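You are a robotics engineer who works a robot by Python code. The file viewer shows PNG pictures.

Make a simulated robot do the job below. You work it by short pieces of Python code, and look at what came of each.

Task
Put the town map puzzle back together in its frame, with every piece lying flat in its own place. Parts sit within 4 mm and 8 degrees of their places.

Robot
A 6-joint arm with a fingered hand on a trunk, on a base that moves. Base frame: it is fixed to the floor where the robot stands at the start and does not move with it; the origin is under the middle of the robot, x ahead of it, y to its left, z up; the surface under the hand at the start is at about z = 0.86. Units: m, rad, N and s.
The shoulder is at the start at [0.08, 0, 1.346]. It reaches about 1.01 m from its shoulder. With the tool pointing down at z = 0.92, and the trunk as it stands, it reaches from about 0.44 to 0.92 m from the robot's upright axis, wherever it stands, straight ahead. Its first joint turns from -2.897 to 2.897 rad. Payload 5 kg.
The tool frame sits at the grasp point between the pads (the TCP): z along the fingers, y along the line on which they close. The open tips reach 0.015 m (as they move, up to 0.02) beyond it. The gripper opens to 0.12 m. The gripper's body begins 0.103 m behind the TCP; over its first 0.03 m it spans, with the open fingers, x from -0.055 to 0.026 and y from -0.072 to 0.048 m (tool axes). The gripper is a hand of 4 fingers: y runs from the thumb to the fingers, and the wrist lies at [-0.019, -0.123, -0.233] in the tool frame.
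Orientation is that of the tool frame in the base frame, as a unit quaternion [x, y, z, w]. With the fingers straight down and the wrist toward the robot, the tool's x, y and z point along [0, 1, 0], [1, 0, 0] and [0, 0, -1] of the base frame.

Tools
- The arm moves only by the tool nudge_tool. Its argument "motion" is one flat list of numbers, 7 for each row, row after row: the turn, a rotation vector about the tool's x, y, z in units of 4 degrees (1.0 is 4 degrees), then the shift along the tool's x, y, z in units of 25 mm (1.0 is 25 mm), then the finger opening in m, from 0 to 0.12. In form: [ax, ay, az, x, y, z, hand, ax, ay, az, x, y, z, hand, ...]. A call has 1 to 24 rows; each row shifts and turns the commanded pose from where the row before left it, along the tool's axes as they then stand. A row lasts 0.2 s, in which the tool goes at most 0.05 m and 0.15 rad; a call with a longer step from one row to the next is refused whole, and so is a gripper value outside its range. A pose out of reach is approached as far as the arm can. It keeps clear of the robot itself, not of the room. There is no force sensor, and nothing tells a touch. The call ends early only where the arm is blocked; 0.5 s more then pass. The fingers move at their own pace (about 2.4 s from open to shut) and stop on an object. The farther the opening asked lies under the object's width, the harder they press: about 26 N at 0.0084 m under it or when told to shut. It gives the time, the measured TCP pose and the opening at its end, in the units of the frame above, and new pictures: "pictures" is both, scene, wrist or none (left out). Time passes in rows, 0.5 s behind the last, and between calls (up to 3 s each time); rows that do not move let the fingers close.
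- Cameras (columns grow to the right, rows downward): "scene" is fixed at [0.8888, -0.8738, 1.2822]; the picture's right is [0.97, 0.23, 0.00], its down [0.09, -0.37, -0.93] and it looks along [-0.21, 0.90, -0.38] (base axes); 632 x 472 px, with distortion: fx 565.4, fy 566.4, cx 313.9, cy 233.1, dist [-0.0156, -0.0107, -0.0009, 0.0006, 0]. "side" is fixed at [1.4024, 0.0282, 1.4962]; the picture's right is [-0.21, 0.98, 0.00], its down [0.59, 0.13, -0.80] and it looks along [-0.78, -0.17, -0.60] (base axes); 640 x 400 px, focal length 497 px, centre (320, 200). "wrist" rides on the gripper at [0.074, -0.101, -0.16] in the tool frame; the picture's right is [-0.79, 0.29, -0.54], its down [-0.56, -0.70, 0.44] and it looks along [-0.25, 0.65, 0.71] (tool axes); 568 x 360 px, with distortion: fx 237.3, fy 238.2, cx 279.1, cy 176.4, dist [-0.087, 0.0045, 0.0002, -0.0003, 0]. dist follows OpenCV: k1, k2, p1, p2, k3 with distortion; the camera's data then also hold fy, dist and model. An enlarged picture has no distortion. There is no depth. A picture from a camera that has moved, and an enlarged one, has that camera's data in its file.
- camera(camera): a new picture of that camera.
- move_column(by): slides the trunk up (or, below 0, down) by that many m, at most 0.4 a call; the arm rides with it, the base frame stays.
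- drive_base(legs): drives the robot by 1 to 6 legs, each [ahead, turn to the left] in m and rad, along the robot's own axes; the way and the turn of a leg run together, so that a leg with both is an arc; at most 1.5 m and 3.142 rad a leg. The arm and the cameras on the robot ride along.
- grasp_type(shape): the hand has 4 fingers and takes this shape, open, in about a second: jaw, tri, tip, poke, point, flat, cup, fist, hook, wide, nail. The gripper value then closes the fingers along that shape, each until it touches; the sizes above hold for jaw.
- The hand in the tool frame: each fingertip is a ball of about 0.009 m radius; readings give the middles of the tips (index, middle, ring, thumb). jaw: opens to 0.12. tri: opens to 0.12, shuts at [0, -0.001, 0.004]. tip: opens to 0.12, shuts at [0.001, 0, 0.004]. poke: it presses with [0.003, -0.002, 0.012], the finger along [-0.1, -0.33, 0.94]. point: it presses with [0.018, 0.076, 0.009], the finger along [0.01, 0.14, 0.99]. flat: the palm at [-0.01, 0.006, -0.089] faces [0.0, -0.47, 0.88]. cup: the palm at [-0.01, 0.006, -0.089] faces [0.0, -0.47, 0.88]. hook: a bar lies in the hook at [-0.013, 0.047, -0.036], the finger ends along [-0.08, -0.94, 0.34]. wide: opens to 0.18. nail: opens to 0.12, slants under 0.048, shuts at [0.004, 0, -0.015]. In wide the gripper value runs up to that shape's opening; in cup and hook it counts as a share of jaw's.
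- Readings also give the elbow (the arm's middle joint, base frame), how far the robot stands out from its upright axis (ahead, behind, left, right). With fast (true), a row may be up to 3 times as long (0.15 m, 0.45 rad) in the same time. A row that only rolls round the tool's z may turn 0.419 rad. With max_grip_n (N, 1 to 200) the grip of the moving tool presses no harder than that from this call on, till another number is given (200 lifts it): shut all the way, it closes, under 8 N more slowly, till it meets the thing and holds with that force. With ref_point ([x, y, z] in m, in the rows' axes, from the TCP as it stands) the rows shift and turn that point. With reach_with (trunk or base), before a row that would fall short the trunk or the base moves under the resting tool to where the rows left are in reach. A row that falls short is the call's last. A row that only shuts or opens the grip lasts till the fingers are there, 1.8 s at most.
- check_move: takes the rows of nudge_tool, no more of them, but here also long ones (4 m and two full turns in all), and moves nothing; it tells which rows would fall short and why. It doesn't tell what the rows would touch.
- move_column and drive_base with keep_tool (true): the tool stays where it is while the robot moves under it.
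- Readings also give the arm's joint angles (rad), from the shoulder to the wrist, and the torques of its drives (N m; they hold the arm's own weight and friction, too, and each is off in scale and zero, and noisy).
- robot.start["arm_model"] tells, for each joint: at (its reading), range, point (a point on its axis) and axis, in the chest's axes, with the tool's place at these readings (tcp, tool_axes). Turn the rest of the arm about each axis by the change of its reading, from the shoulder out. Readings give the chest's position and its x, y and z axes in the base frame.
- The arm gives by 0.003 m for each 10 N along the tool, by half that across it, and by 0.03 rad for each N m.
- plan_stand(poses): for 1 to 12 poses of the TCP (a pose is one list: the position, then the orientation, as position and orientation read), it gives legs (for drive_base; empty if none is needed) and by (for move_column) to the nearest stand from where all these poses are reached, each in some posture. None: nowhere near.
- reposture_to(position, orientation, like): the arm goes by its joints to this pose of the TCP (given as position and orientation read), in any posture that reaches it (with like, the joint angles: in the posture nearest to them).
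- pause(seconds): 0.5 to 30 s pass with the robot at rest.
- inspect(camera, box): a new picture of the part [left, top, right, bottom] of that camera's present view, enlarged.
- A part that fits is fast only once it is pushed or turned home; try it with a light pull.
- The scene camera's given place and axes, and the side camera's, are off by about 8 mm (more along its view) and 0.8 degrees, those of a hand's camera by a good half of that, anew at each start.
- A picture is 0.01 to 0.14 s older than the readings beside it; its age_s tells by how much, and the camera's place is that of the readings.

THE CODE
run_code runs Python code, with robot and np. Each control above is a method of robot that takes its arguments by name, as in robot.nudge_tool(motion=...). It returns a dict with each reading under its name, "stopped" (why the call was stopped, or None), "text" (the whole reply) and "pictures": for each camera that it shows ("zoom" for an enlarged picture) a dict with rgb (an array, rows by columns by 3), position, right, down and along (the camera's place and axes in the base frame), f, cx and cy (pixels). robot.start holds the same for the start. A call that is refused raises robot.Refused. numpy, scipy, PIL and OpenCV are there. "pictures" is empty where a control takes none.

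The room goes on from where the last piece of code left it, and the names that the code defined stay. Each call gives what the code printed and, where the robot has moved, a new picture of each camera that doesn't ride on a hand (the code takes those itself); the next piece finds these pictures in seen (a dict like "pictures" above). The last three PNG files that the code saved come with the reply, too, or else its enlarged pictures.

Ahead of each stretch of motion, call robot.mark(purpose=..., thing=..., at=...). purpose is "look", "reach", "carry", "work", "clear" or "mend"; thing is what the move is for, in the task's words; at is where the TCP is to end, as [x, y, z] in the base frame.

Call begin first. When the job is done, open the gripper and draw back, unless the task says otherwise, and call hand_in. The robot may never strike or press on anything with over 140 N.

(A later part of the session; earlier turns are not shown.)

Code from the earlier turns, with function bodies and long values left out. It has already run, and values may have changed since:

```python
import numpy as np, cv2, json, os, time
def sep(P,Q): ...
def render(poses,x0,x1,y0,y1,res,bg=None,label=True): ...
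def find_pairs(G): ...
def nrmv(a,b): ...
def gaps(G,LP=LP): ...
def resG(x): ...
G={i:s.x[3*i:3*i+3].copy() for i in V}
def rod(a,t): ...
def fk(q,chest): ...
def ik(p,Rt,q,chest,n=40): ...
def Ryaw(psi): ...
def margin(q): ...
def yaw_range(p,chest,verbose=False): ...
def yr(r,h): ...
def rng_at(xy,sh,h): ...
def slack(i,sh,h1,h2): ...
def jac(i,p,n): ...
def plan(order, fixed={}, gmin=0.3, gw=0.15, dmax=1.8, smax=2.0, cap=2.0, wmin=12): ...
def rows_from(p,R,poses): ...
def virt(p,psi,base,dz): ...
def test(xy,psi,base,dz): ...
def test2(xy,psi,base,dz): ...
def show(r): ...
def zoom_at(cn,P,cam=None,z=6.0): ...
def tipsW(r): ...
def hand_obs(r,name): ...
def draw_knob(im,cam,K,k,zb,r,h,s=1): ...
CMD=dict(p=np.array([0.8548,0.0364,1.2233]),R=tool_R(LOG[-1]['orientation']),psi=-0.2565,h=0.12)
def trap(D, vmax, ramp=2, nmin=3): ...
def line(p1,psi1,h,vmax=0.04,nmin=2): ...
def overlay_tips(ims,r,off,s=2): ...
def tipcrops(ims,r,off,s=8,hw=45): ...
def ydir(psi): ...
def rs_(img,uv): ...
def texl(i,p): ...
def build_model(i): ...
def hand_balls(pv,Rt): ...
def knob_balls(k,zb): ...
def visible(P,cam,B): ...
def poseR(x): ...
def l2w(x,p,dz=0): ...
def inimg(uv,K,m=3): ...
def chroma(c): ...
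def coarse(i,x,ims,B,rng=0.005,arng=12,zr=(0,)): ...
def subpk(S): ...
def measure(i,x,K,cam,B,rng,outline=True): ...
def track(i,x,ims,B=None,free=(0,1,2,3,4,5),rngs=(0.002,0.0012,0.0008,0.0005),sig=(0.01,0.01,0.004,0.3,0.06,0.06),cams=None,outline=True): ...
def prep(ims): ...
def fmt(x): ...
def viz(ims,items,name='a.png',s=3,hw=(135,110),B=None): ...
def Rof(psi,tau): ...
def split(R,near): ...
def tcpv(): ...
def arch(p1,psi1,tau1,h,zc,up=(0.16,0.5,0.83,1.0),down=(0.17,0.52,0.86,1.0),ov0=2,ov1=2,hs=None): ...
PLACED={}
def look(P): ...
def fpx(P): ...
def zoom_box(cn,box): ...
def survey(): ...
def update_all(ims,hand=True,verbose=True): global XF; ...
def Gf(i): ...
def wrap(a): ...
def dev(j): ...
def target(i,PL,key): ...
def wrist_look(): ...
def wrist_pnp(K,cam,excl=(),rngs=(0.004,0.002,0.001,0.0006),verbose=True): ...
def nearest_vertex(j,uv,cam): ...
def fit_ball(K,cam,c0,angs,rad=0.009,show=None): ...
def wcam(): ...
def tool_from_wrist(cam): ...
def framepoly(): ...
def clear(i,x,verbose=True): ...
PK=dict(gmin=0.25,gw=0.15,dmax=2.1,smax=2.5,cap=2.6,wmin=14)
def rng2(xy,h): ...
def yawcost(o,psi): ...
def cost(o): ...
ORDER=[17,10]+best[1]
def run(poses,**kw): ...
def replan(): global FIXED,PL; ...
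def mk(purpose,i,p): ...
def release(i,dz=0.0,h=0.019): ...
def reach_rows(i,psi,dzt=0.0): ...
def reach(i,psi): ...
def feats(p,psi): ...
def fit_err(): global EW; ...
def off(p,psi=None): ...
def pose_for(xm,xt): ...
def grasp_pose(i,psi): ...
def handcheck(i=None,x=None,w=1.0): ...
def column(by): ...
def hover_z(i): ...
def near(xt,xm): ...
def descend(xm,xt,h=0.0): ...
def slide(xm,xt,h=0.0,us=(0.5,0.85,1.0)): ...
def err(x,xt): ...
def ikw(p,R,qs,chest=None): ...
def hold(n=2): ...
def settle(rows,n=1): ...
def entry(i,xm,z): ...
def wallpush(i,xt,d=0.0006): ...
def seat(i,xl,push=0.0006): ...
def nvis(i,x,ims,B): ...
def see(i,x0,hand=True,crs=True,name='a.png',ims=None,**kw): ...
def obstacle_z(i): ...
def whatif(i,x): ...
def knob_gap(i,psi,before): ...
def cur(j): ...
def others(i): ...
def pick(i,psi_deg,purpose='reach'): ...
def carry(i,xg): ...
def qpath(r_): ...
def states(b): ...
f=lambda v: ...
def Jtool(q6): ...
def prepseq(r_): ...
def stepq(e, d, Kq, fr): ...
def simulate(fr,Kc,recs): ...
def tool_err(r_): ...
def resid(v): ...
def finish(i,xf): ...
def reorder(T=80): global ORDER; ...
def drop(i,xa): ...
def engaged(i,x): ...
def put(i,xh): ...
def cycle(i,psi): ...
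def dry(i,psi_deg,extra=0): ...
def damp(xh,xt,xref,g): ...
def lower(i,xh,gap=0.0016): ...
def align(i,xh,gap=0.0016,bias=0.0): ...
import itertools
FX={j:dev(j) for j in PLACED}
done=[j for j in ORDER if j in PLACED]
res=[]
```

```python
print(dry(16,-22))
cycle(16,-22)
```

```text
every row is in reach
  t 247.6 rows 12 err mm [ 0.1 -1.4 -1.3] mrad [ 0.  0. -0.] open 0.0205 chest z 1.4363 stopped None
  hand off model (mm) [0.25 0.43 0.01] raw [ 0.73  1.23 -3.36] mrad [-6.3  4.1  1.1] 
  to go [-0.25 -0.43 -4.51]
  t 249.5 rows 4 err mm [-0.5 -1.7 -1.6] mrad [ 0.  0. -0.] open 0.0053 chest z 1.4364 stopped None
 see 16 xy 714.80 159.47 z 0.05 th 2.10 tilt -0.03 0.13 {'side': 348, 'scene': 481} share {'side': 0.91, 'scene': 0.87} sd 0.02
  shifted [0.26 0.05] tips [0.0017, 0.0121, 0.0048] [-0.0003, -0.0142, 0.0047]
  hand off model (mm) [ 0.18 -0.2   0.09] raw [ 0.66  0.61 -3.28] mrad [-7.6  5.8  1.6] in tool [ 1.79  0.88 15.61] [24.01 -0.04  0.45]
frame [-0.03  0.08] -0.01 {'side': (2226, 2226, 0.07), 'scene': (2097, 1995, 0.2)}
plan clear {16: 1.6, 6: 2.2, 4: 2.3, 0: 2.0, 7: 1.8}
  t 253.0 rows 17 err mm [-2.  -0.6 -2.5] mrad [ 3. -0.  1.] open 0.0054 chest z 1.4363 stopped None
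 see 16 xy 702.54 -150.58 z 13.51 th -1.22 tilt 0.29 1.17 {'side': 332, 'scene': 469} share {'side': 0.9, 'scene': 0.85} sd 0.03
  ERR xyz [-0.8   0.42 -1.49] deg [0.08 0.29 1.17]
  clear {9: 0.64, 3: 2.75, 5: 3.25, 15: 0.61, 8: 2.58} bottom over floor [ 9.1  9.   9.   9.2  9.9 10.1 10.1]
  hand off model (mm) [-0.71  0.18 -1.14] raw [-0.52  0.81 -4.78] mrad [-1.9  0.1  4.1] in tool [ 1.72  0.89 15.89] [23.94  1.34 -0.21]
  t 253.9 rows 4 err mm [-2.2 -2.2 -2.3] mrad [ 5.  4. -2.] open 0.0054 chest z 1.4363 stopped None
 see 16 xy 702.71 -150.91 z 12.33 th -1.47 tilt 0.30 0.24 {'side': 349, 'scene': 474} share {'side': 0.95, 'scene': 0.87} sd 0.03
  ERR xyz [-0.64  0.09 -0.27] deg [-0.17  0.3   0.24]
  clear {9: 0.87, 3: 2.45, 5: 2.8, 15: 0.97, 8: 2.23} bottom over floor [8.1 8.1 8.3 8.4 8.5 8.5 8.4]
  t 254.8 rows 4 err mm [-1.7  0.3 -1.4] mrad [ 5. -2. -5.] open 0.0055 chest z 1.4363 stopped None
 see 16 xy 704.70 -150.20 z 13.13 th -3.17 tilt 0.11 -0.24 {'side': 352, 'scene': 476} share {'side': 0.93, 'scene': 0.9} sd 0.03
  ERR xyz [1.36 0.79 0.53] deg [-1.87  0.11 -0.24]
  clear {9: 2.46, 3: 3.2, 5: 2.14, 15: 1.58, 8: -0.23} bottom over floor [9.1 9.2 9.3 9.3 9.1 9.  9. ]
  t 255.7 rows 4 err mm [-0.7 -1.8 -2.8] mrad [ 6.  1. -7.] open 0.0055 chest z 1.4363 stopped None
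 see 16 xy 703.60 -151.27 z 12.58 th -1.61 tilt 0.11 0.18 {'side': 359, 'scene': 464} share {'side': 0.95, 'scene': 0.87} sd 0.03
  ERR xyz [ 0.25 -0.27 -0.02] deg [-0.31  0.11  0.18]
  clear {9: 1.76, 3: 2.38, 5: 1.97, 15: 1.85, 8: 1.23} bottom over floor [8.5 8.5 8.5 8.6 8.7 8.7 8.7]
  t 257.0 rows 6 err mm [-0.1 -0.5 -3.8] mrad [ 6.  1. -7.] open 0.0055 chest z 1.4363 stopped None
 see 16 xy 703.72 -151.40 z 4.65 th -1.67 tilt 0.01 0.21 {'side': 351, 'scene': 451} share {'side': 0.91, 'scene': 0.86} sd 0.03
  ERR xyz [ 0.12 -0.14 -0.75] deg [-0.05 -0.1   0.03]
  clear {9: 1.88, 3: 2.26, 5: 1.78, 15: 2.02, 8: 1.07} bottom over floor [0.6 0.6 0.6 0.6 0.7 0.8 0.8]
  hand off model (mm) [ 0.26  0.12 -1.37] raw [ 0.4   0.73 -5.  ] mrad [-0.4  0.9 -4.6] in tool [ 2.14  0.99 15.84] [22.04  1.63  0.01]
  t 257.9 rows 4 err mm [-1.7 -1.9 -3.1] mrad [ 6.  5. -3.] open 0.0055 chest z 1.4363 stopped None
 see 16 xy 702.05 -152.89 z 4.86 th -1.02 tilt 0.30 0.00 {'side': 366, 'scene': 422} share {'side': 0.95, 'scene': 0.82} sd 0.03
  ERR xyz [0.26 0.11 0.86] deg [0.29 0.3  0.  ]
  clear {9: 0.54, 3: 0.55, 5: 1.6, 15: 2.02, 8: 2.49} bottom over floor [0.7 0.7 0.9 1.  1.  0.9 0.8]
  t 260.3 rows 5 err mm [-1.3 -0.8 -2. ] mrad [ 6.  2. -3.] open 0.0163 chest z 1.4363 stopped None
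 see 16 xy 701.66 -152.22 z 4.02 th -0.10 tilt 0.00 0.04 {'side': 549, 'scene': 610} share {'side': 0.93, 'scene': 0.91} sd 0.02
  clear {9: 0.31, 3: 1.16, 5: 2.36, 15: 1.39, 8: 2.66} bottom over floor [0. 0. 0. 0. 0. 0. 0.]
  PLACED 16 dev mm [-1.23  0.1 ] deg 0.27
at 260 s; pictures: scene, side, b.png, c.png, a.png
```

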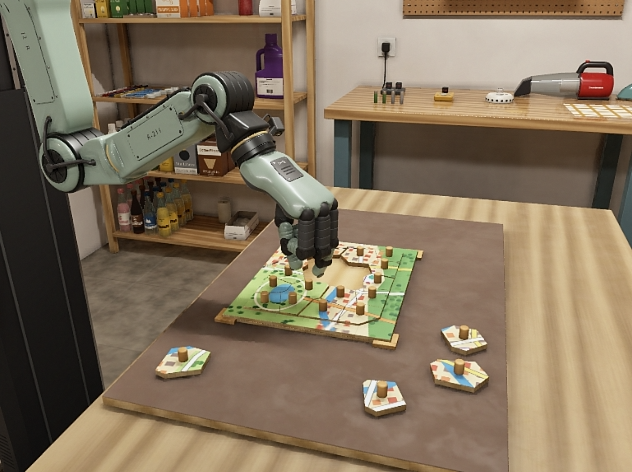

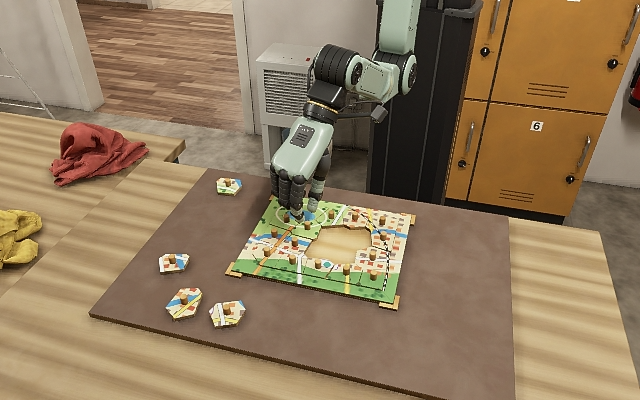

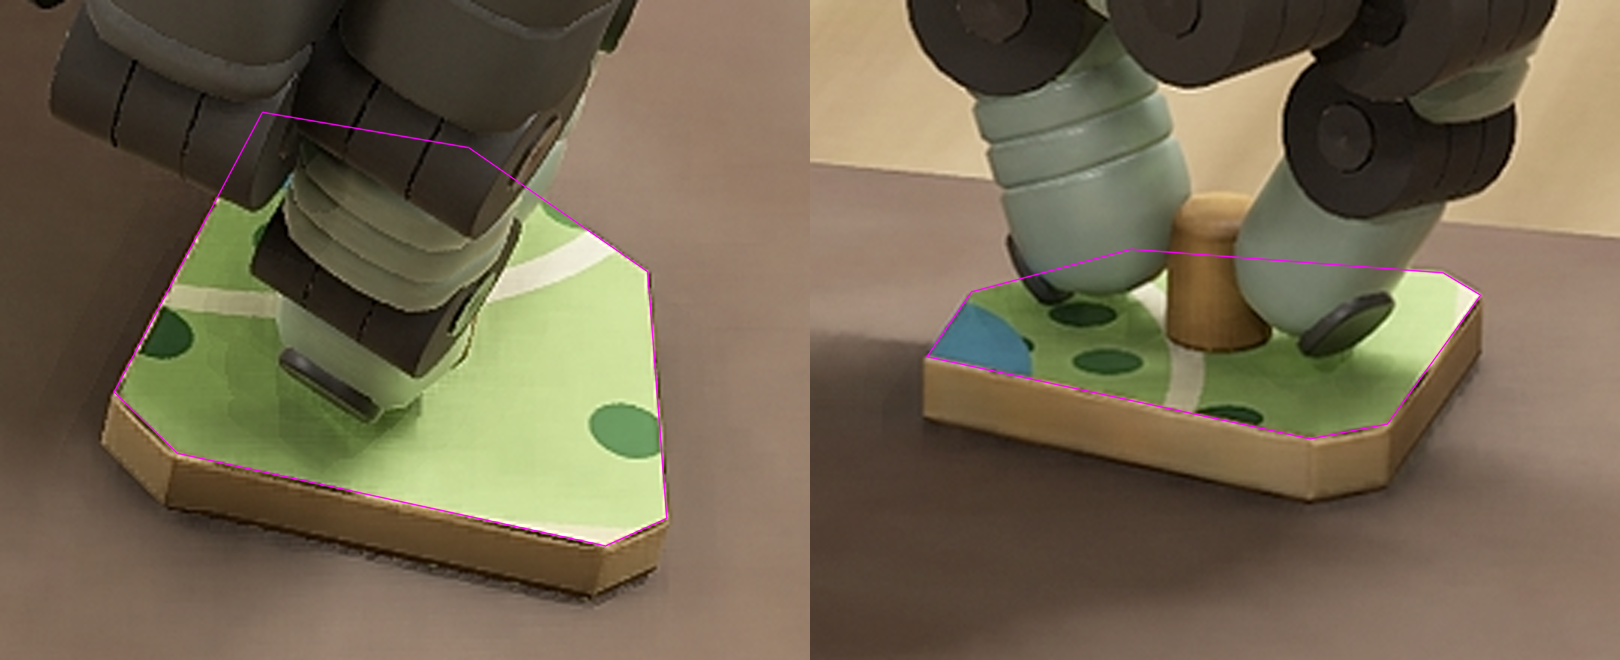

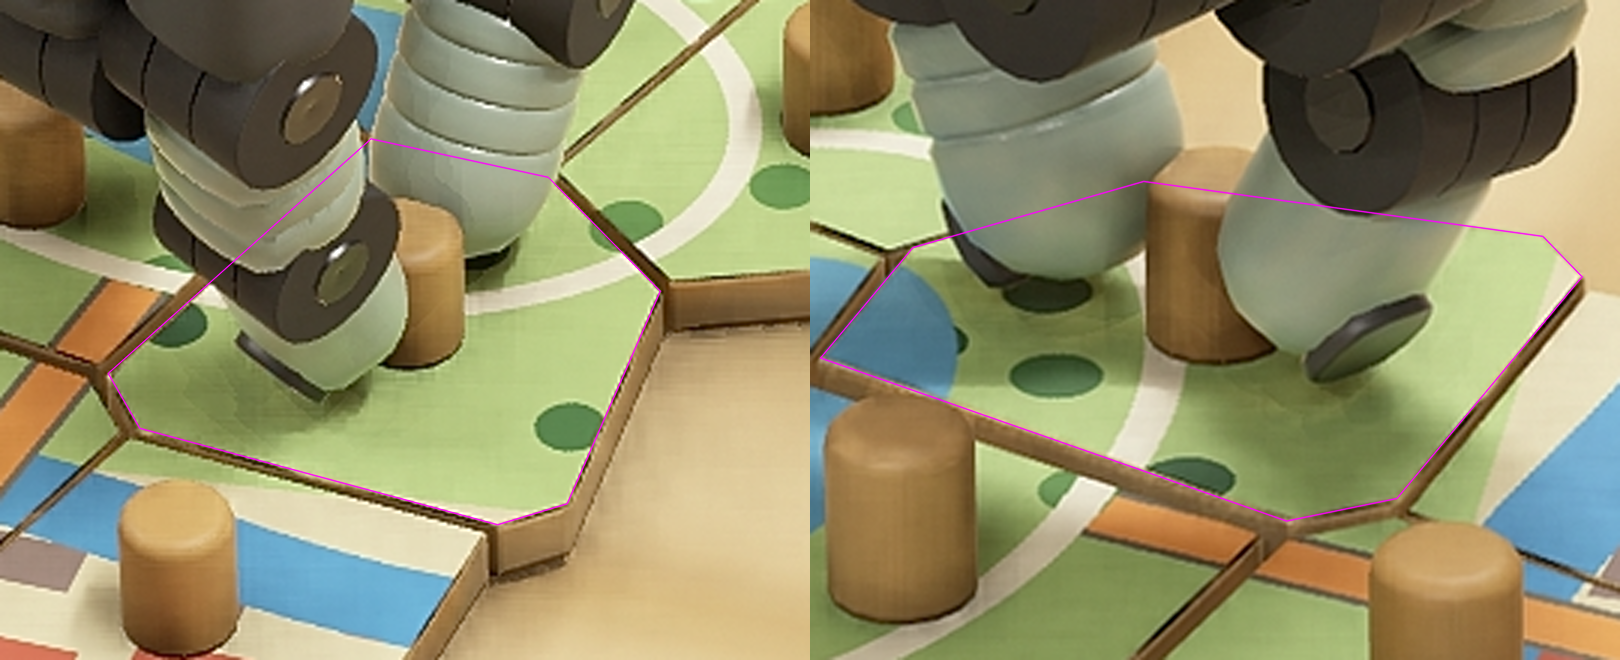

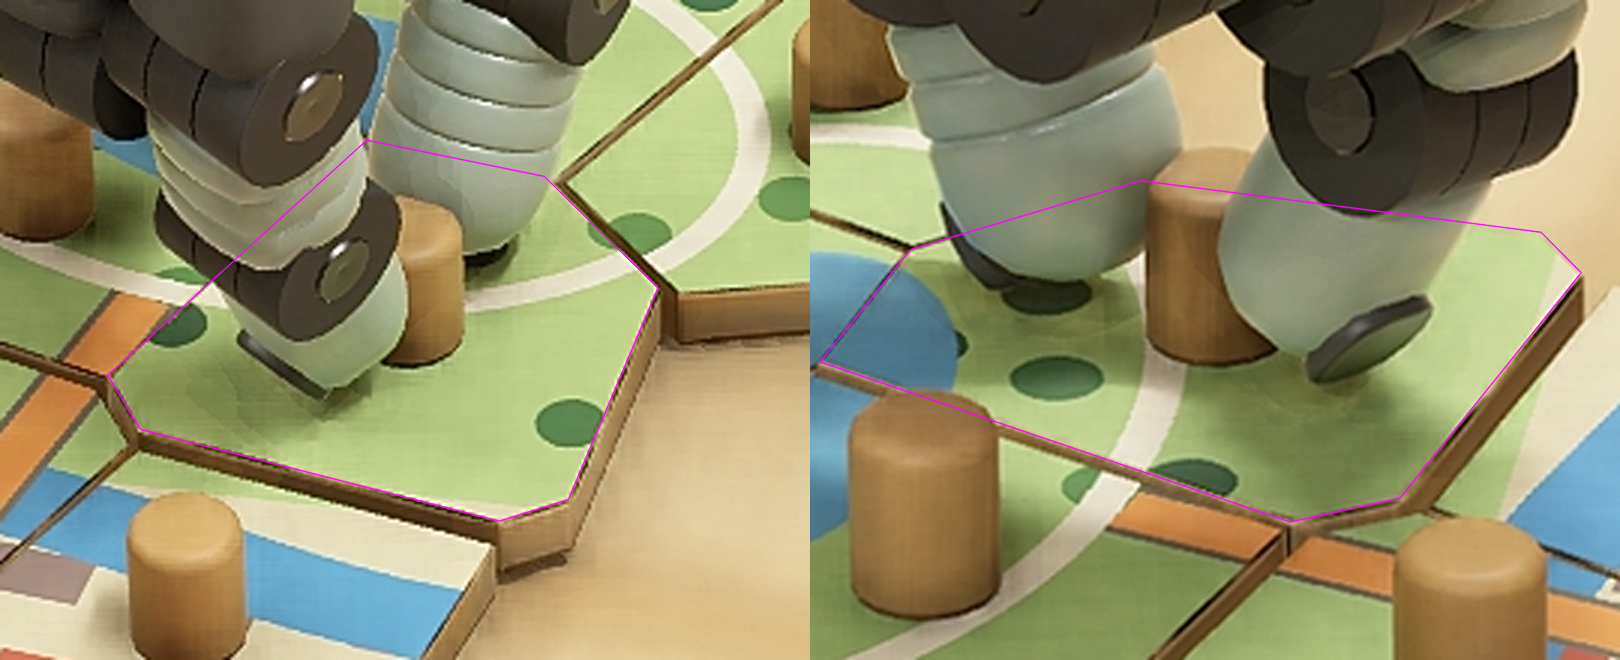

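```python
print(dry(6,-24))
cycle(6,-24)
```

```text
every row is in reach
  t 263.3 rows 14 err mm [-2.9 -1.7 -2.4] mrad [ 1.  3. -1.] open 0.0177 chest z 1.4363 stopped None
  hand off model (mm) [-1.53  1.03 -1.73] raw [-1.52  1.07 -5.22] mrad [-6.3  3.4 -0.1] 
  to go [ 1.53 -1.03 -2.77]
  t 265.2 rows 4 err mm [-3.1 -1.8 -2.6] mrad [ 1.  3. -1.] open 0.0036 chest z 1.4363 stopped None
 see 6 xy 919.12 -304.21 z 0.49 th 5.85 tilt 0.33 0.84 {'side': 757, 'scene': 456} share {'side': 0.93, 'scene': 0.79} sd 0.01
  shifted [-0.83  0.76] tips [0.0014, 0.0112, 0.0061] [0.0001, -0.0133, 0.0044]
  hand off model (mm) [-1.11  0.65 -1.3 ] raw [-1.11  0.69 -4.79] mrad [-6.8  2.7 -0.2] in tool [ 1.59 -0.45 15.54] [29.86  0.91  0.38]
frame [-0.03  0.08] -0.012 {'side': (2226, 2226, 0.06), 'scene': (1822, 1724, 0.2)}
  piece 9 moved [-0.25  0.03] -0.48 {'side': (460, 451, 0.1), 'scene': (414, 398, 0.12)}
plan clear {6: 2.2, 4: 2.1, 0: 1.8, 7: 1.8}
  t 268.7 rows 17 err mm [-0.2 -0.9 -2.9] mrad [ 6.  0. -1.] open 0.0024 chest z 1.4364 stopped None
 see 6 xy 710.53 -54.52 z 14.45 th 4.81 tilt -0.11 -0.13 {'side': 751, 'scene': 600} share {'side': 0.97, 'scene': 0.85} sd 0.02
  ERR xyz [ 1.69  0.51 -0.55] deg [-0.32 -0.11 -0.13]
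  clear {11: 4.01, 2: 0.47, 14: 4.65} bottom over floor [10.5 10.5 10.4 10.4 10.4 10.4]
  hand off model (mm) [ 0.97  0.67 -1.32] raw [ 1.26  1.38 -4.9 ] mrad [-2.1  1.1  0.1] in tool [ 1.81 -0.99 16.09] [29.53  0.73  0.04]
  t 269.6 rows 4 err mm [-0.1 -0.2 -4.4] mrad [ 5. -1.  3.] open 0.0 chest z 1.4363 stopped None
 see 6 xy 709.54 -54.74 z 11.58 th 0.94 tilt 1.14 2.32 {'side': 750, 'scene': 612} share {'side': 0.95, 'scene': 0.86} sd 0.02
  ERR xyz [ 0.7   0.29 -1.02] deg [-4.2   1.14  2.32]
  clear {10: 4.44, 11: 2.16, 2: 0.86, 14: 3.05} bottom over floor [6.4 6.2 7.3 9.  9.1 8.3]
  t 270.7 rows 4 err mm [-1.4 -1.8 -1.2] mrad [ 8.  2. -0.] open 0.0 chest z 1.4363 stopped None
 see 6 xy 709.01 -55.58 z 13.99 th 4.97 tilt 0.12 0.22 {'side': 761, 'scene': 601} share {'side': 0.96, 'scene': 0.87} sd 0.02
  ERR xyz [ 0.17 -0.55  1.39] deg [-0.16  0.12  0.22]
  clear {11: 2.22, 2: 2.38} bottom over floor [ 9.9  9.9 10.  10.1 10.1 10. ]
  t 272.0 rows 6 err mm [-0.1 -1.  -1.1] mrad [ 8.  2. -0.] open 0.0 chest z 1.4363 stopped None
 see 6 xy 708.69 -54.93 z 4.95 th 7.25 tilt 0.60 0.53 {'side': 763, 'scene': 610} share {'side': 0.97, 'scene': 0.89} sd 0.02
  ERR xyz [-0.32  0.65 -0.45] deg [2.28 0.48 0.32]
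  clear {11: 1.47, 2: 1.71, 14: 3.98} bottom over floor [0.5 0.7 1.1 1.4 1.3 1. ]
  hand off model (mm) [ 0.83  0.15 -0.67] raw [ 1.02  0.83 -4.24] mrad [-1.2  2.3 -0.5] in tool [ 2.63 -1.06 16.53] [27.44  3.92  0.48]
  t 272.9 rows 4 err mm [ 0.2 -1.4 -2.7] mrad [ 4. -2.  3.] open 0.0 chest z 1.4363 stopped None
 see 6 xy 707.26 -50.92 z 4.82 th 5.32 tilt -0.15 -0.25 {'side': 717, 'scene': 602} share {'side': 0.92, 'scene': 0.86} sd 0.02
  ERR xyz [-0.06 -0.4   0.82] deg [ 0.18 -0.15 -0.25]
  clear {10: 1.69, 11: 1.99, 2: 1.13, 14: 0.57} bottom over floor [1.  1.  0.8 0.7 0.7 0.8]
  whatif cmin 1.61 (plan 1.81) loss 0.20
  t 275.3 rows 5 err mm [-0.8 -1.4 -1.4] mrad [ 2. -4.  3.] open 0.0169 chest z 1.4363 stopped None
 see 6 xy 707.40 -50.81 z 4.05 th 5.11 tilt -0.07 0.00 {'side': 936, 'scene': 956} share {'side': 0.92, 'scene': 0.92} sd 0.01
  clear {10: 1.66, 11: 2.18, 2: 1.03, 14: 0.5} bottom over floor [0.1 0.  0.  0.  0.  0.1]
  PLACED 6 dev mm [0.48 1.22] deg 0.09
at 275 s; pictures: scene, side, b.png, c.png, a.png
```

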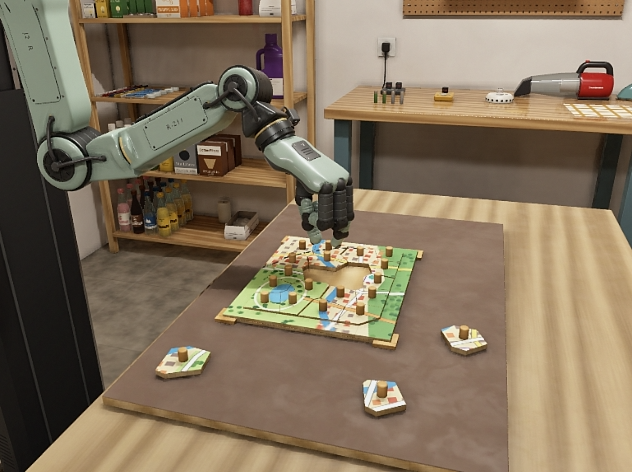

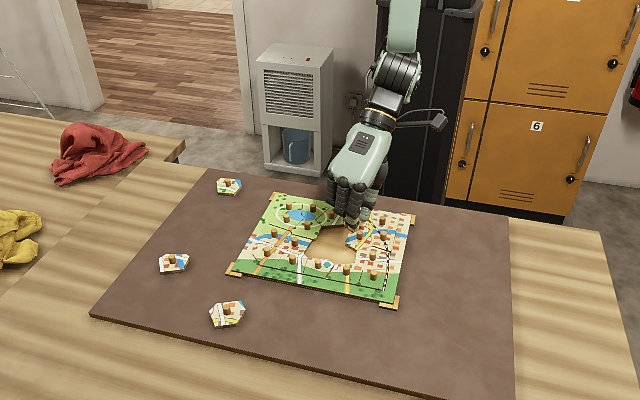

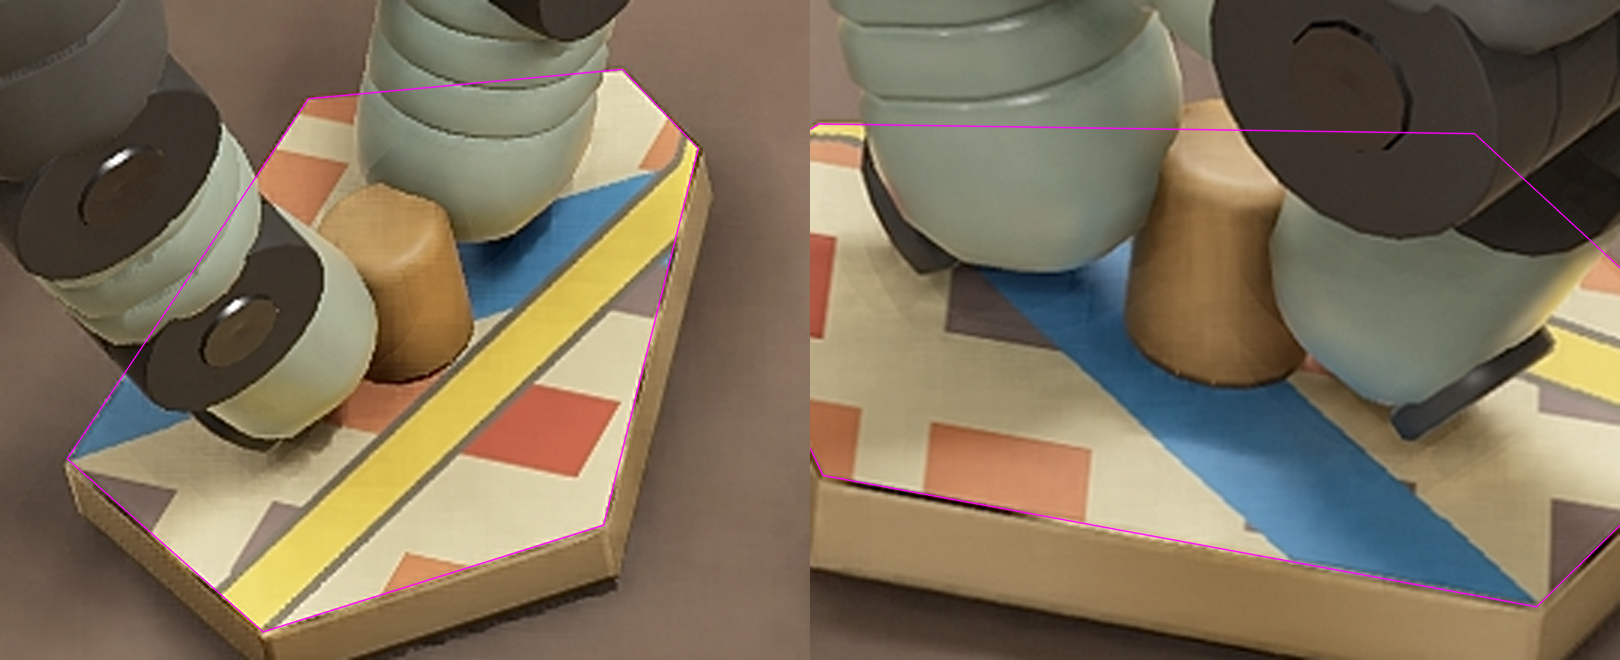

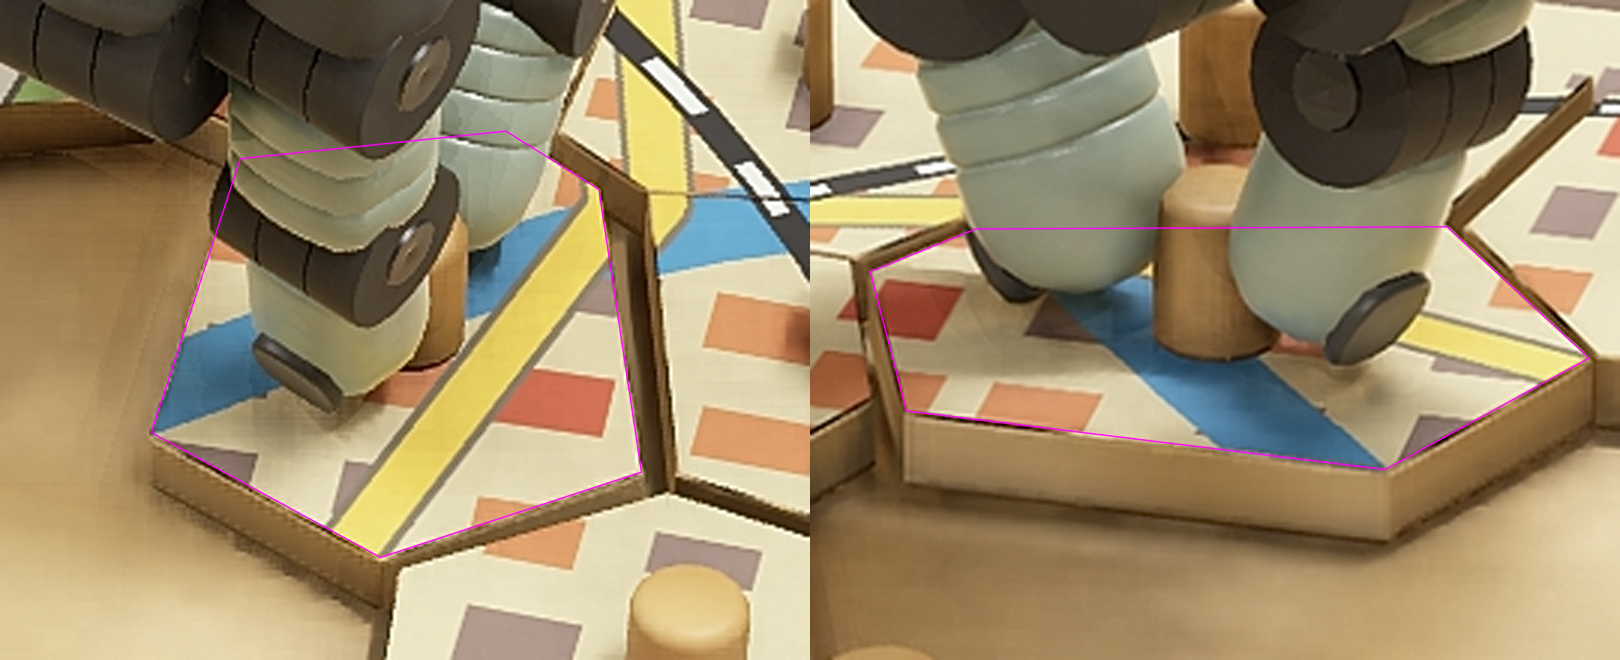

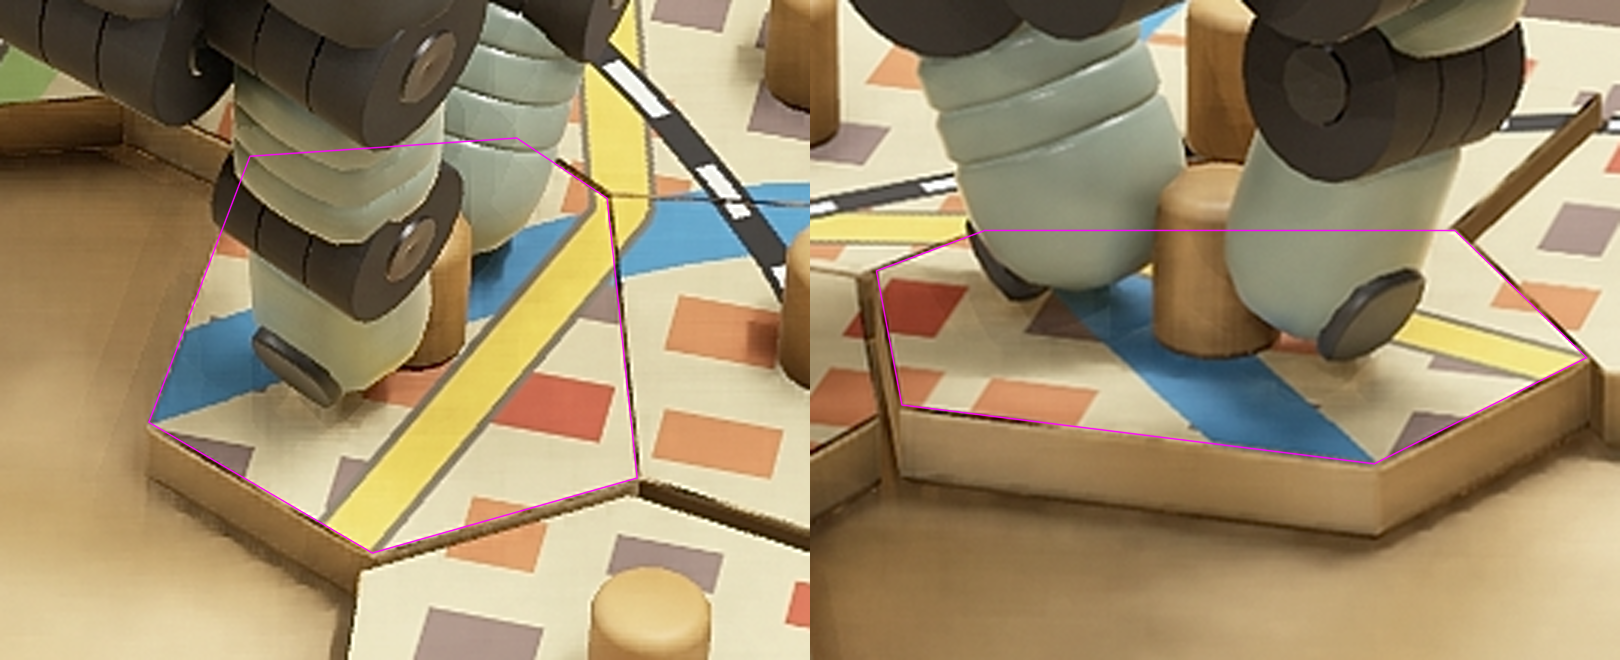

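```python
print(dry(4,-23))
cycle(4,-23)
```

```text
every row is in reach
  t 279.0 rows 16 err mm [-1.9 -1.8 -3.3] mrad [ 3. -1. -0.] open 0.0186 chest z 1.4363 stopped None
  hand off model (mm) [-0.45 -0.58  0.03] raw [-0.83 -0.24 -4.  ] mrad [-2.9  3.8  3.3] 
  to go [ 0.45  0.59 -4.53]
  t 280.8 rows 4 err mm [-2.  -2.3 -3.5] mrad [ 3. -1. -0.] open 0.0034 chest z 1.4364 stopped None
 see 4 xy 837.99 -365.10 z 0.56 th 1.67 tilt -0.73 1.19 {'side': 386, 'scene': 459} share {'side': 0.91, 'scene': 0.81} sd 0.04
  shifted [ 0.32 -0.08] tips [0.0021, 0.0119, 0.0064] [-0.0012, -0.0144, 0.0037]
  hand off model (mm) [ 0.36 -0.16 -0.22] raw [-0.03  0.18 -4.24] mrad [-3.5  3.2  3.7] in tool [ 0.56  0.61 14.79] [24.46  0.72 -0.88]
frame [-0.02  0.07] -0.013 {'side': (2226, 2226, 0.05), 'scene': (1077, 1010, 0.2)}
plan clear {4: 2.3, 0: 1.7, 7: 1.7}
  t 284.3 rows 17 err mm [-1.  -0.9 -2.6] mrad [ 7. -2. -2.] open 0.0028 chest z 1.4363 stopped None
 see 4 xy 751.07 -115.89 z 13.76 th 68.40 tilt -0.64 0.95 {'side': 450, 'scene': 543} share {'side': 0.89, 'scene': 0.83} sd 0.03
  ERR xyz [-0.78 -0.12 -1.24] deg [-0.06 -0.64  0.95]
  clear {8: 3.59, 1: 3.25, 16: 1.44} bottom over floor [ 9.5  9.2  9.8 10.3 10.3  9.8]
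  hand off model (mm) [-0.35 -0.01 -1.32] raw [-1.03 -0.63 -4.39] mrad [ 3.5 -6.5  0. ] in tool [ 0.73  0.49 14.93] [24.61  2.34 -0.83]
  t 285.2 rows 4 err mm [-1.  -2.2 -2.4] mrad [-2.  3. -3.] open 0.0028 chest z 1.4363 stopped None
 see 4 xy 751.96 -115.77 z 12.54 th 68.37 tilt -0.38 0.14 {'side': 462, 'scene': 532} share {'side': 0.89, 'scene': 0.84} sd 0.02
  ERR xyz [ 0.11 -0.   -0.06] deg [-0.08 -0.38  0.14]
  clear {8: 3.9, 1: 2.26, 16: 2.31} bottom over floor [8.6 8.3 8.4 8.7 8.7 8.7]
  t 286.5 rows 6 err mm [ 0.2 -1.6 -1.7] mrad [-2.  3. -3.] open 0.0028 chest z 1.4363 stopped None
 see 4 xy 752.53 -116.01 z 5.50 th 68.34 tilt -0.37 0.08 {'side': 464, 'scene': 502} share {'side': 0.9, 'scene': 0.85} sd 0.02
  ERR xyz [ 0.57 -0.23  0.1 ] deg [-0.03  0.01 -0.06]
  clear {18: 4.94, 8: 3.78, 1: 1.74, 16: 2.62} bottom over floor [1.5 1.3 1.4 1.6 1.6 1.6]
  hand off model (mm) [ 0.5  -0.04 -0.9 ] raw [-0.18 -0.67 -3.97] mrad [-4.4 -4.3 -1. ] in tool [ 0.65  0.51 14.99] [24.55  2.26 -0.8 ]
  t 287.4 rows 4 err mm [-1.5 -0.5 -2.1] mrad [-0.  5. -2.] open 0.0028 chest z 1.4363 stopped None
 see 4 xy 753.10 -119.21 z 4.08 th 67.37 tilt 0.01 0.02 {'side': 476, 'scene': 488} share {'side': 0.91, 'scene': 0.86} sd 0.02
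  ERR xyz [-0.99  0.69  0.08] deg [-1.09  0.01  0.02]
  clear {18: 2.23, 8: 0.96, 1: 1.69, 16: 1.16} bottom over floor [0.1 0.1 0.1 0.1 0.1 0.1]
  whatif cmin 1.14 (plan 1.68) loss 1.05
  t 288.3 rows 4 err mm [-1.3 -1.5 -3.1] mrad [ 1. -2.  0.] open 0.0028 chest z 1.4363 stopped None
 see 4 xy 754.11 -120.15 z 4.80 th 67.87 tilt 1.29 0.23 {'side': 471, 'scene': 494} share {'side': 0.91, 'scene': 0.86} sd 0.02
  ERR xyz [ 0.02 -0.26  0.8 ] deg [-0.59  1.29  0.23]
  clear {18: 1.05, 8: 0.3, 1: 0.96, 16: 1.45} bottom over floor [0.4 1.2 1.3 0.7 0.5 0.2]
  t 290.7 rows 5 err mm [-1.7 -0.1 -2.4] mrad [ 1. -2. -2.] open 0.0225 chest z 1.4363 stopped None
 see 4 xy 753.60 -120.12 z 4.02 th 68.08 tilt -0.11 0.05 {'side': 750, 'scene': 787} share {'side': 0.92, 'scene': 0.93} sd 0.02
  clear {18: 1.27, 8: 0.01, 1: 1.41, 16: 0.96} bottom over floor [ 0.  -0.  -0.   0.1  0.1  0. ]
  PLACED 4 dev mm [-0.14 -1.53] deg -0.37
at 291 s; pictures: scene, side, b.png, c.png, a.png
```

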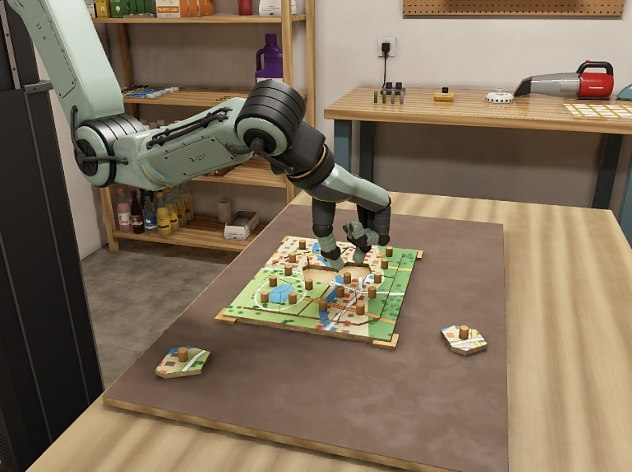

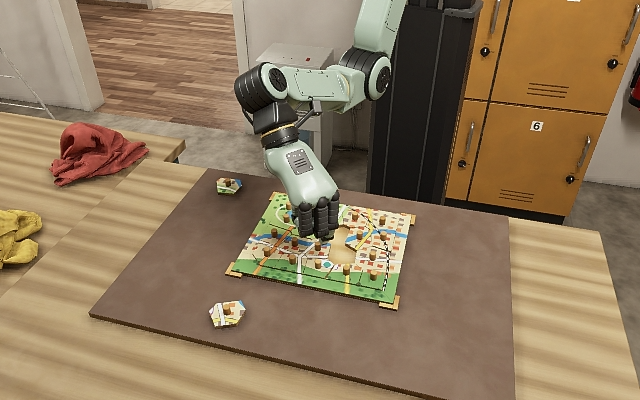

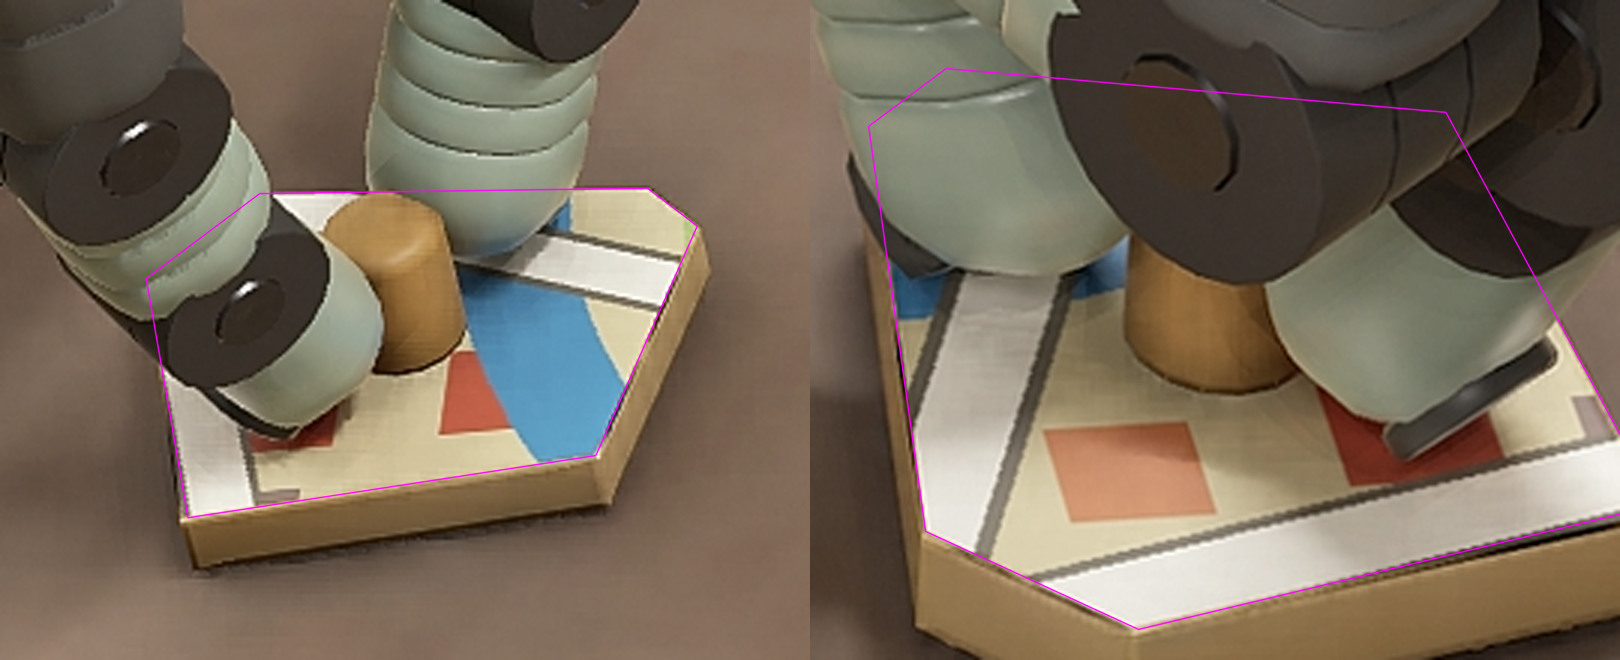

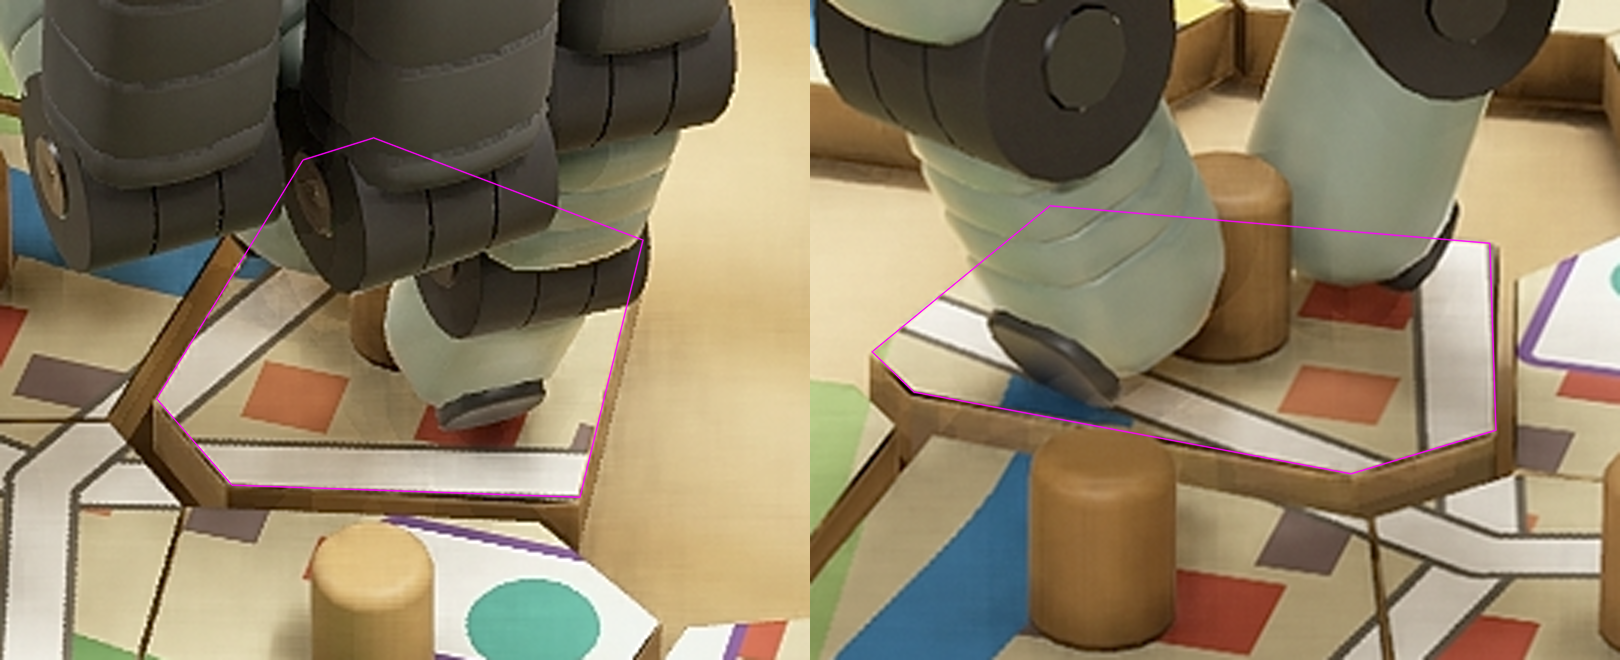

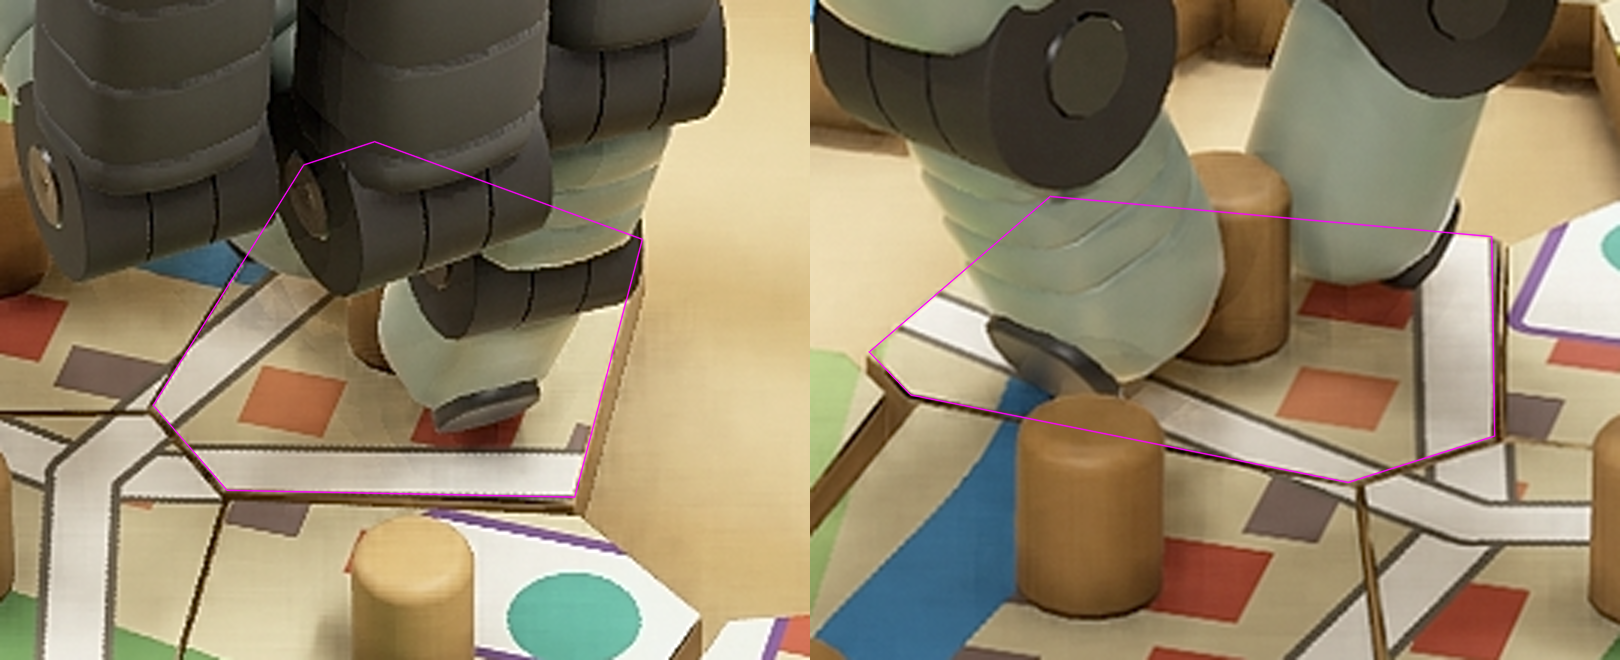

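```python
FX={j:dev(j) for j in PLACED}; done=[j for j in ORDER if j in PLACED]
for o in ([0,7],[7,0]):
    r=plan(done+o,FX,**PK); print(o,r['c'][o].round(2),r['X'][o].round(2),r['Y'][o].round(2))
print(np.degrees(CMD['psi']))
print(dry(0,25)); print(dry(7,-25))
```

```text
[0, 7] [1.51 1.77] [[-0.91 -0.   -0.02]
 [ 0.07 -0.   -0.  ]] [[ 0.03  0.79 -0.02]
 [ 0.07 -0.72 -0.  ]]
[7, 0] [1.77 1.51] [[ 0.77 -0.   -0.  ]
 [ 0.03  0.79 -0.02]] [[ 0.07 -0.72 -0.  ]
 [ 0.03  0.79 -0.02]]
45.06368895978955
every row is in reach
every row is in reach
at 291 s; pictures: scene, side
```

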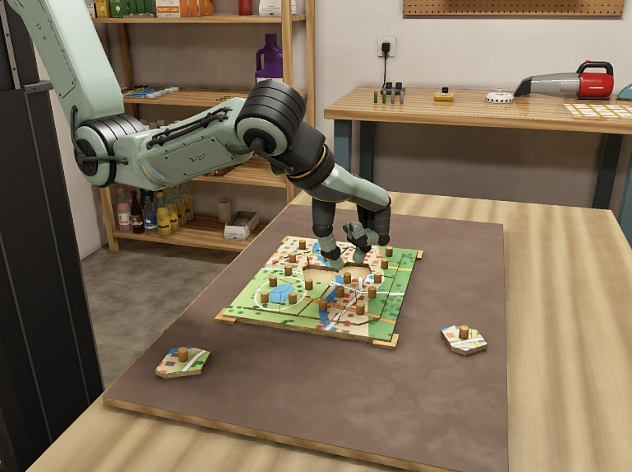

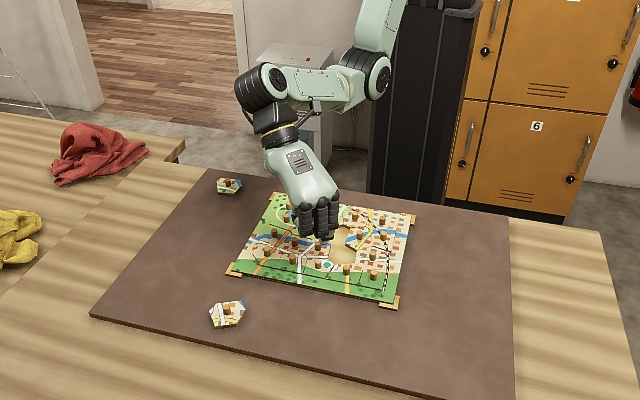

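```python
cycle(0,25)
```

```text
t 294.0 rows 15 err mm [-1.2 -1.8 -3.3] mrad [-2.  4. -4.] open 0.0239 chest z 1.4363 stopped None
  hand off model (mm) [ 0.17 -0.46 -1.75] raw [-0.75 -0.61 -5.5 ] mrad [-7.6 -0.9 -1.9] 
  to go [-0.17  0.47 -2.75]
  t 296.1 rows 4 err mm [-3.2 -2.9 -2.9] mrad [-5.  3. -2.] open 0.011 chest z 1.4363 stopped None
 see 0 xy 593.32 -353.41 z 0.08 th 0.54 tilt -0.11 0.03 {'side': 702, 'scene': 570} share {'side': 0.97, 'scene': 0.81} sd 0.02
  shifted [-0.87 -0.03] tips [0.0018, 0.0124, 0.0052] [-0.0005, -0.0134, 0.003]
  hand off model (mm) [-0.51 -0.91 -1.6 ] raw [-1.43 -1.05 -5.35] mrad [-10.6  -2.2 -10.5] in tool [ 1.73  0.83 15.66] [-23.86  -0.06   0.52]
frame [-0.03  0.08] -0.011 {'side': (2225, 2225, 0.07), 'scene': (2093, 1990, 0.19)}
  piece 8 moved [-0.29 -0.2 ] 0.46 {'side': (792, 775, 0.13), 'scene': (744, 741, 0.12)}
plan clear {0: 1.5, 7: 1.7}
  t 300.8 rows 21 err mm [-2.5 -0.8 -2.4] mrad [ 1.  2. -1.] open 0.0109 chest z 1.4363 stopped None
 see 0 xy 706.85 -101.25 z 15.69 th -95.73 tilt -2.61 -1.33 {'side': 526, 'scene': 789} share {'side': 0.88, 'scene': 0.96} sd 0.02
  ERR xyz [ 1.32 -1.88  0.69] deg [ 0.47 -2.61 -1.33]
  clear {11: 3.85, 15: 2.01, 16: -0.36, 6: 3.55, 4: -0.69} bottom over floor [10.4 12.6 13.4 12.3 11.1 10. ]
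  hand off model (mm) [-0.37  0.03 -0.43] raw [ 0.88  0.72 -4.18] mrad [-3.5  5.6 -0.1] in tool [ 2.06  2.29 16.14] [-23.98  -2.72   0.72]
  t 301.6 rows 4 err mm [-2.1 -0.3 -2.6] mrad [-1. -2.  5.] open 0.0109 chest z 1.4363 stopped None
 see 0 xy 706.28 -99.17 z 12.39 th -96.18 tilt -0.23 -0.25 {'side': 550, 'scene': 767} share {'side': 0.89, 'scene': 0.96} sd 0.02
  ERR xyz [ 0.75  0.2  -0.21] deg [ 0.02 -0.23 -0.25]
  clear {11: 2.29, 15: 2.3, 16: 1.97, 6: 1.29, 4: 0.83} bottom over floor [8.2 8.4 8.6 8.5 8.4 8.2]
  t 302.5 rows 4 err mm [-1.5 -1.1 -3.1] mrad [-2. -2. -3.] open 0.0109 chest z 1.4363 stopped None
 see 0 xy 706.40 -100.40 z 12.86 th -96.49 tilt 0.03 0.15 {'side': 538, 'scene': 764} share {'side': 0.87, 'scene': 0.94} sd 0.02
  ERR xyz [ 0.87 -1.03  0.26] deg [-0.29  0.03  0.15]
  clear {11: 2.85, 15: 1.88, 16: 0.68, 6: 2.34, 4: 0.52} bottom over floor [8.9 8.9 8.8 8.8 8.8 8.9]
  t 303.4 rows 4 err mm [-1.  -1.5 -2.2] mrad [-1.  1.  0.] open 0.011 chest z 1.4363 stopped None
 see 0 xy 704.94 -99.13 z 13.01 th -96.00 tilt 0.14 0.01 {'side': 534, 'scene': 751} share {'side': 0.9, 'scene': 0.96} sd 0.02
  ERR xyz [-0.59  0.24  0.41] deg [0.2  0.14 0.01]
  clear {11: 0.97, 15: 0.96, 16: 2.07, 6: 1.32, 4: 2.1} bottom over floor [9.  8.9 8.9 9.  9.1 9.1]
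Traceback (most recent call last):
  File "code89", line 1, in <module>
    cycle(0,25)
    ~~~~~^^^^^^
  File "code73", line 39, in cycle
    xf=put(i,xh); finish(i,xf)
  File "code73", line 25, in put
    assert n<3; xa,cm=align(i,xa,bias=0.6 if n==0 else 0); n+=1
           ^^^
AssertionError
at 303 s; pictures: scene, side, b.png, c.png
```

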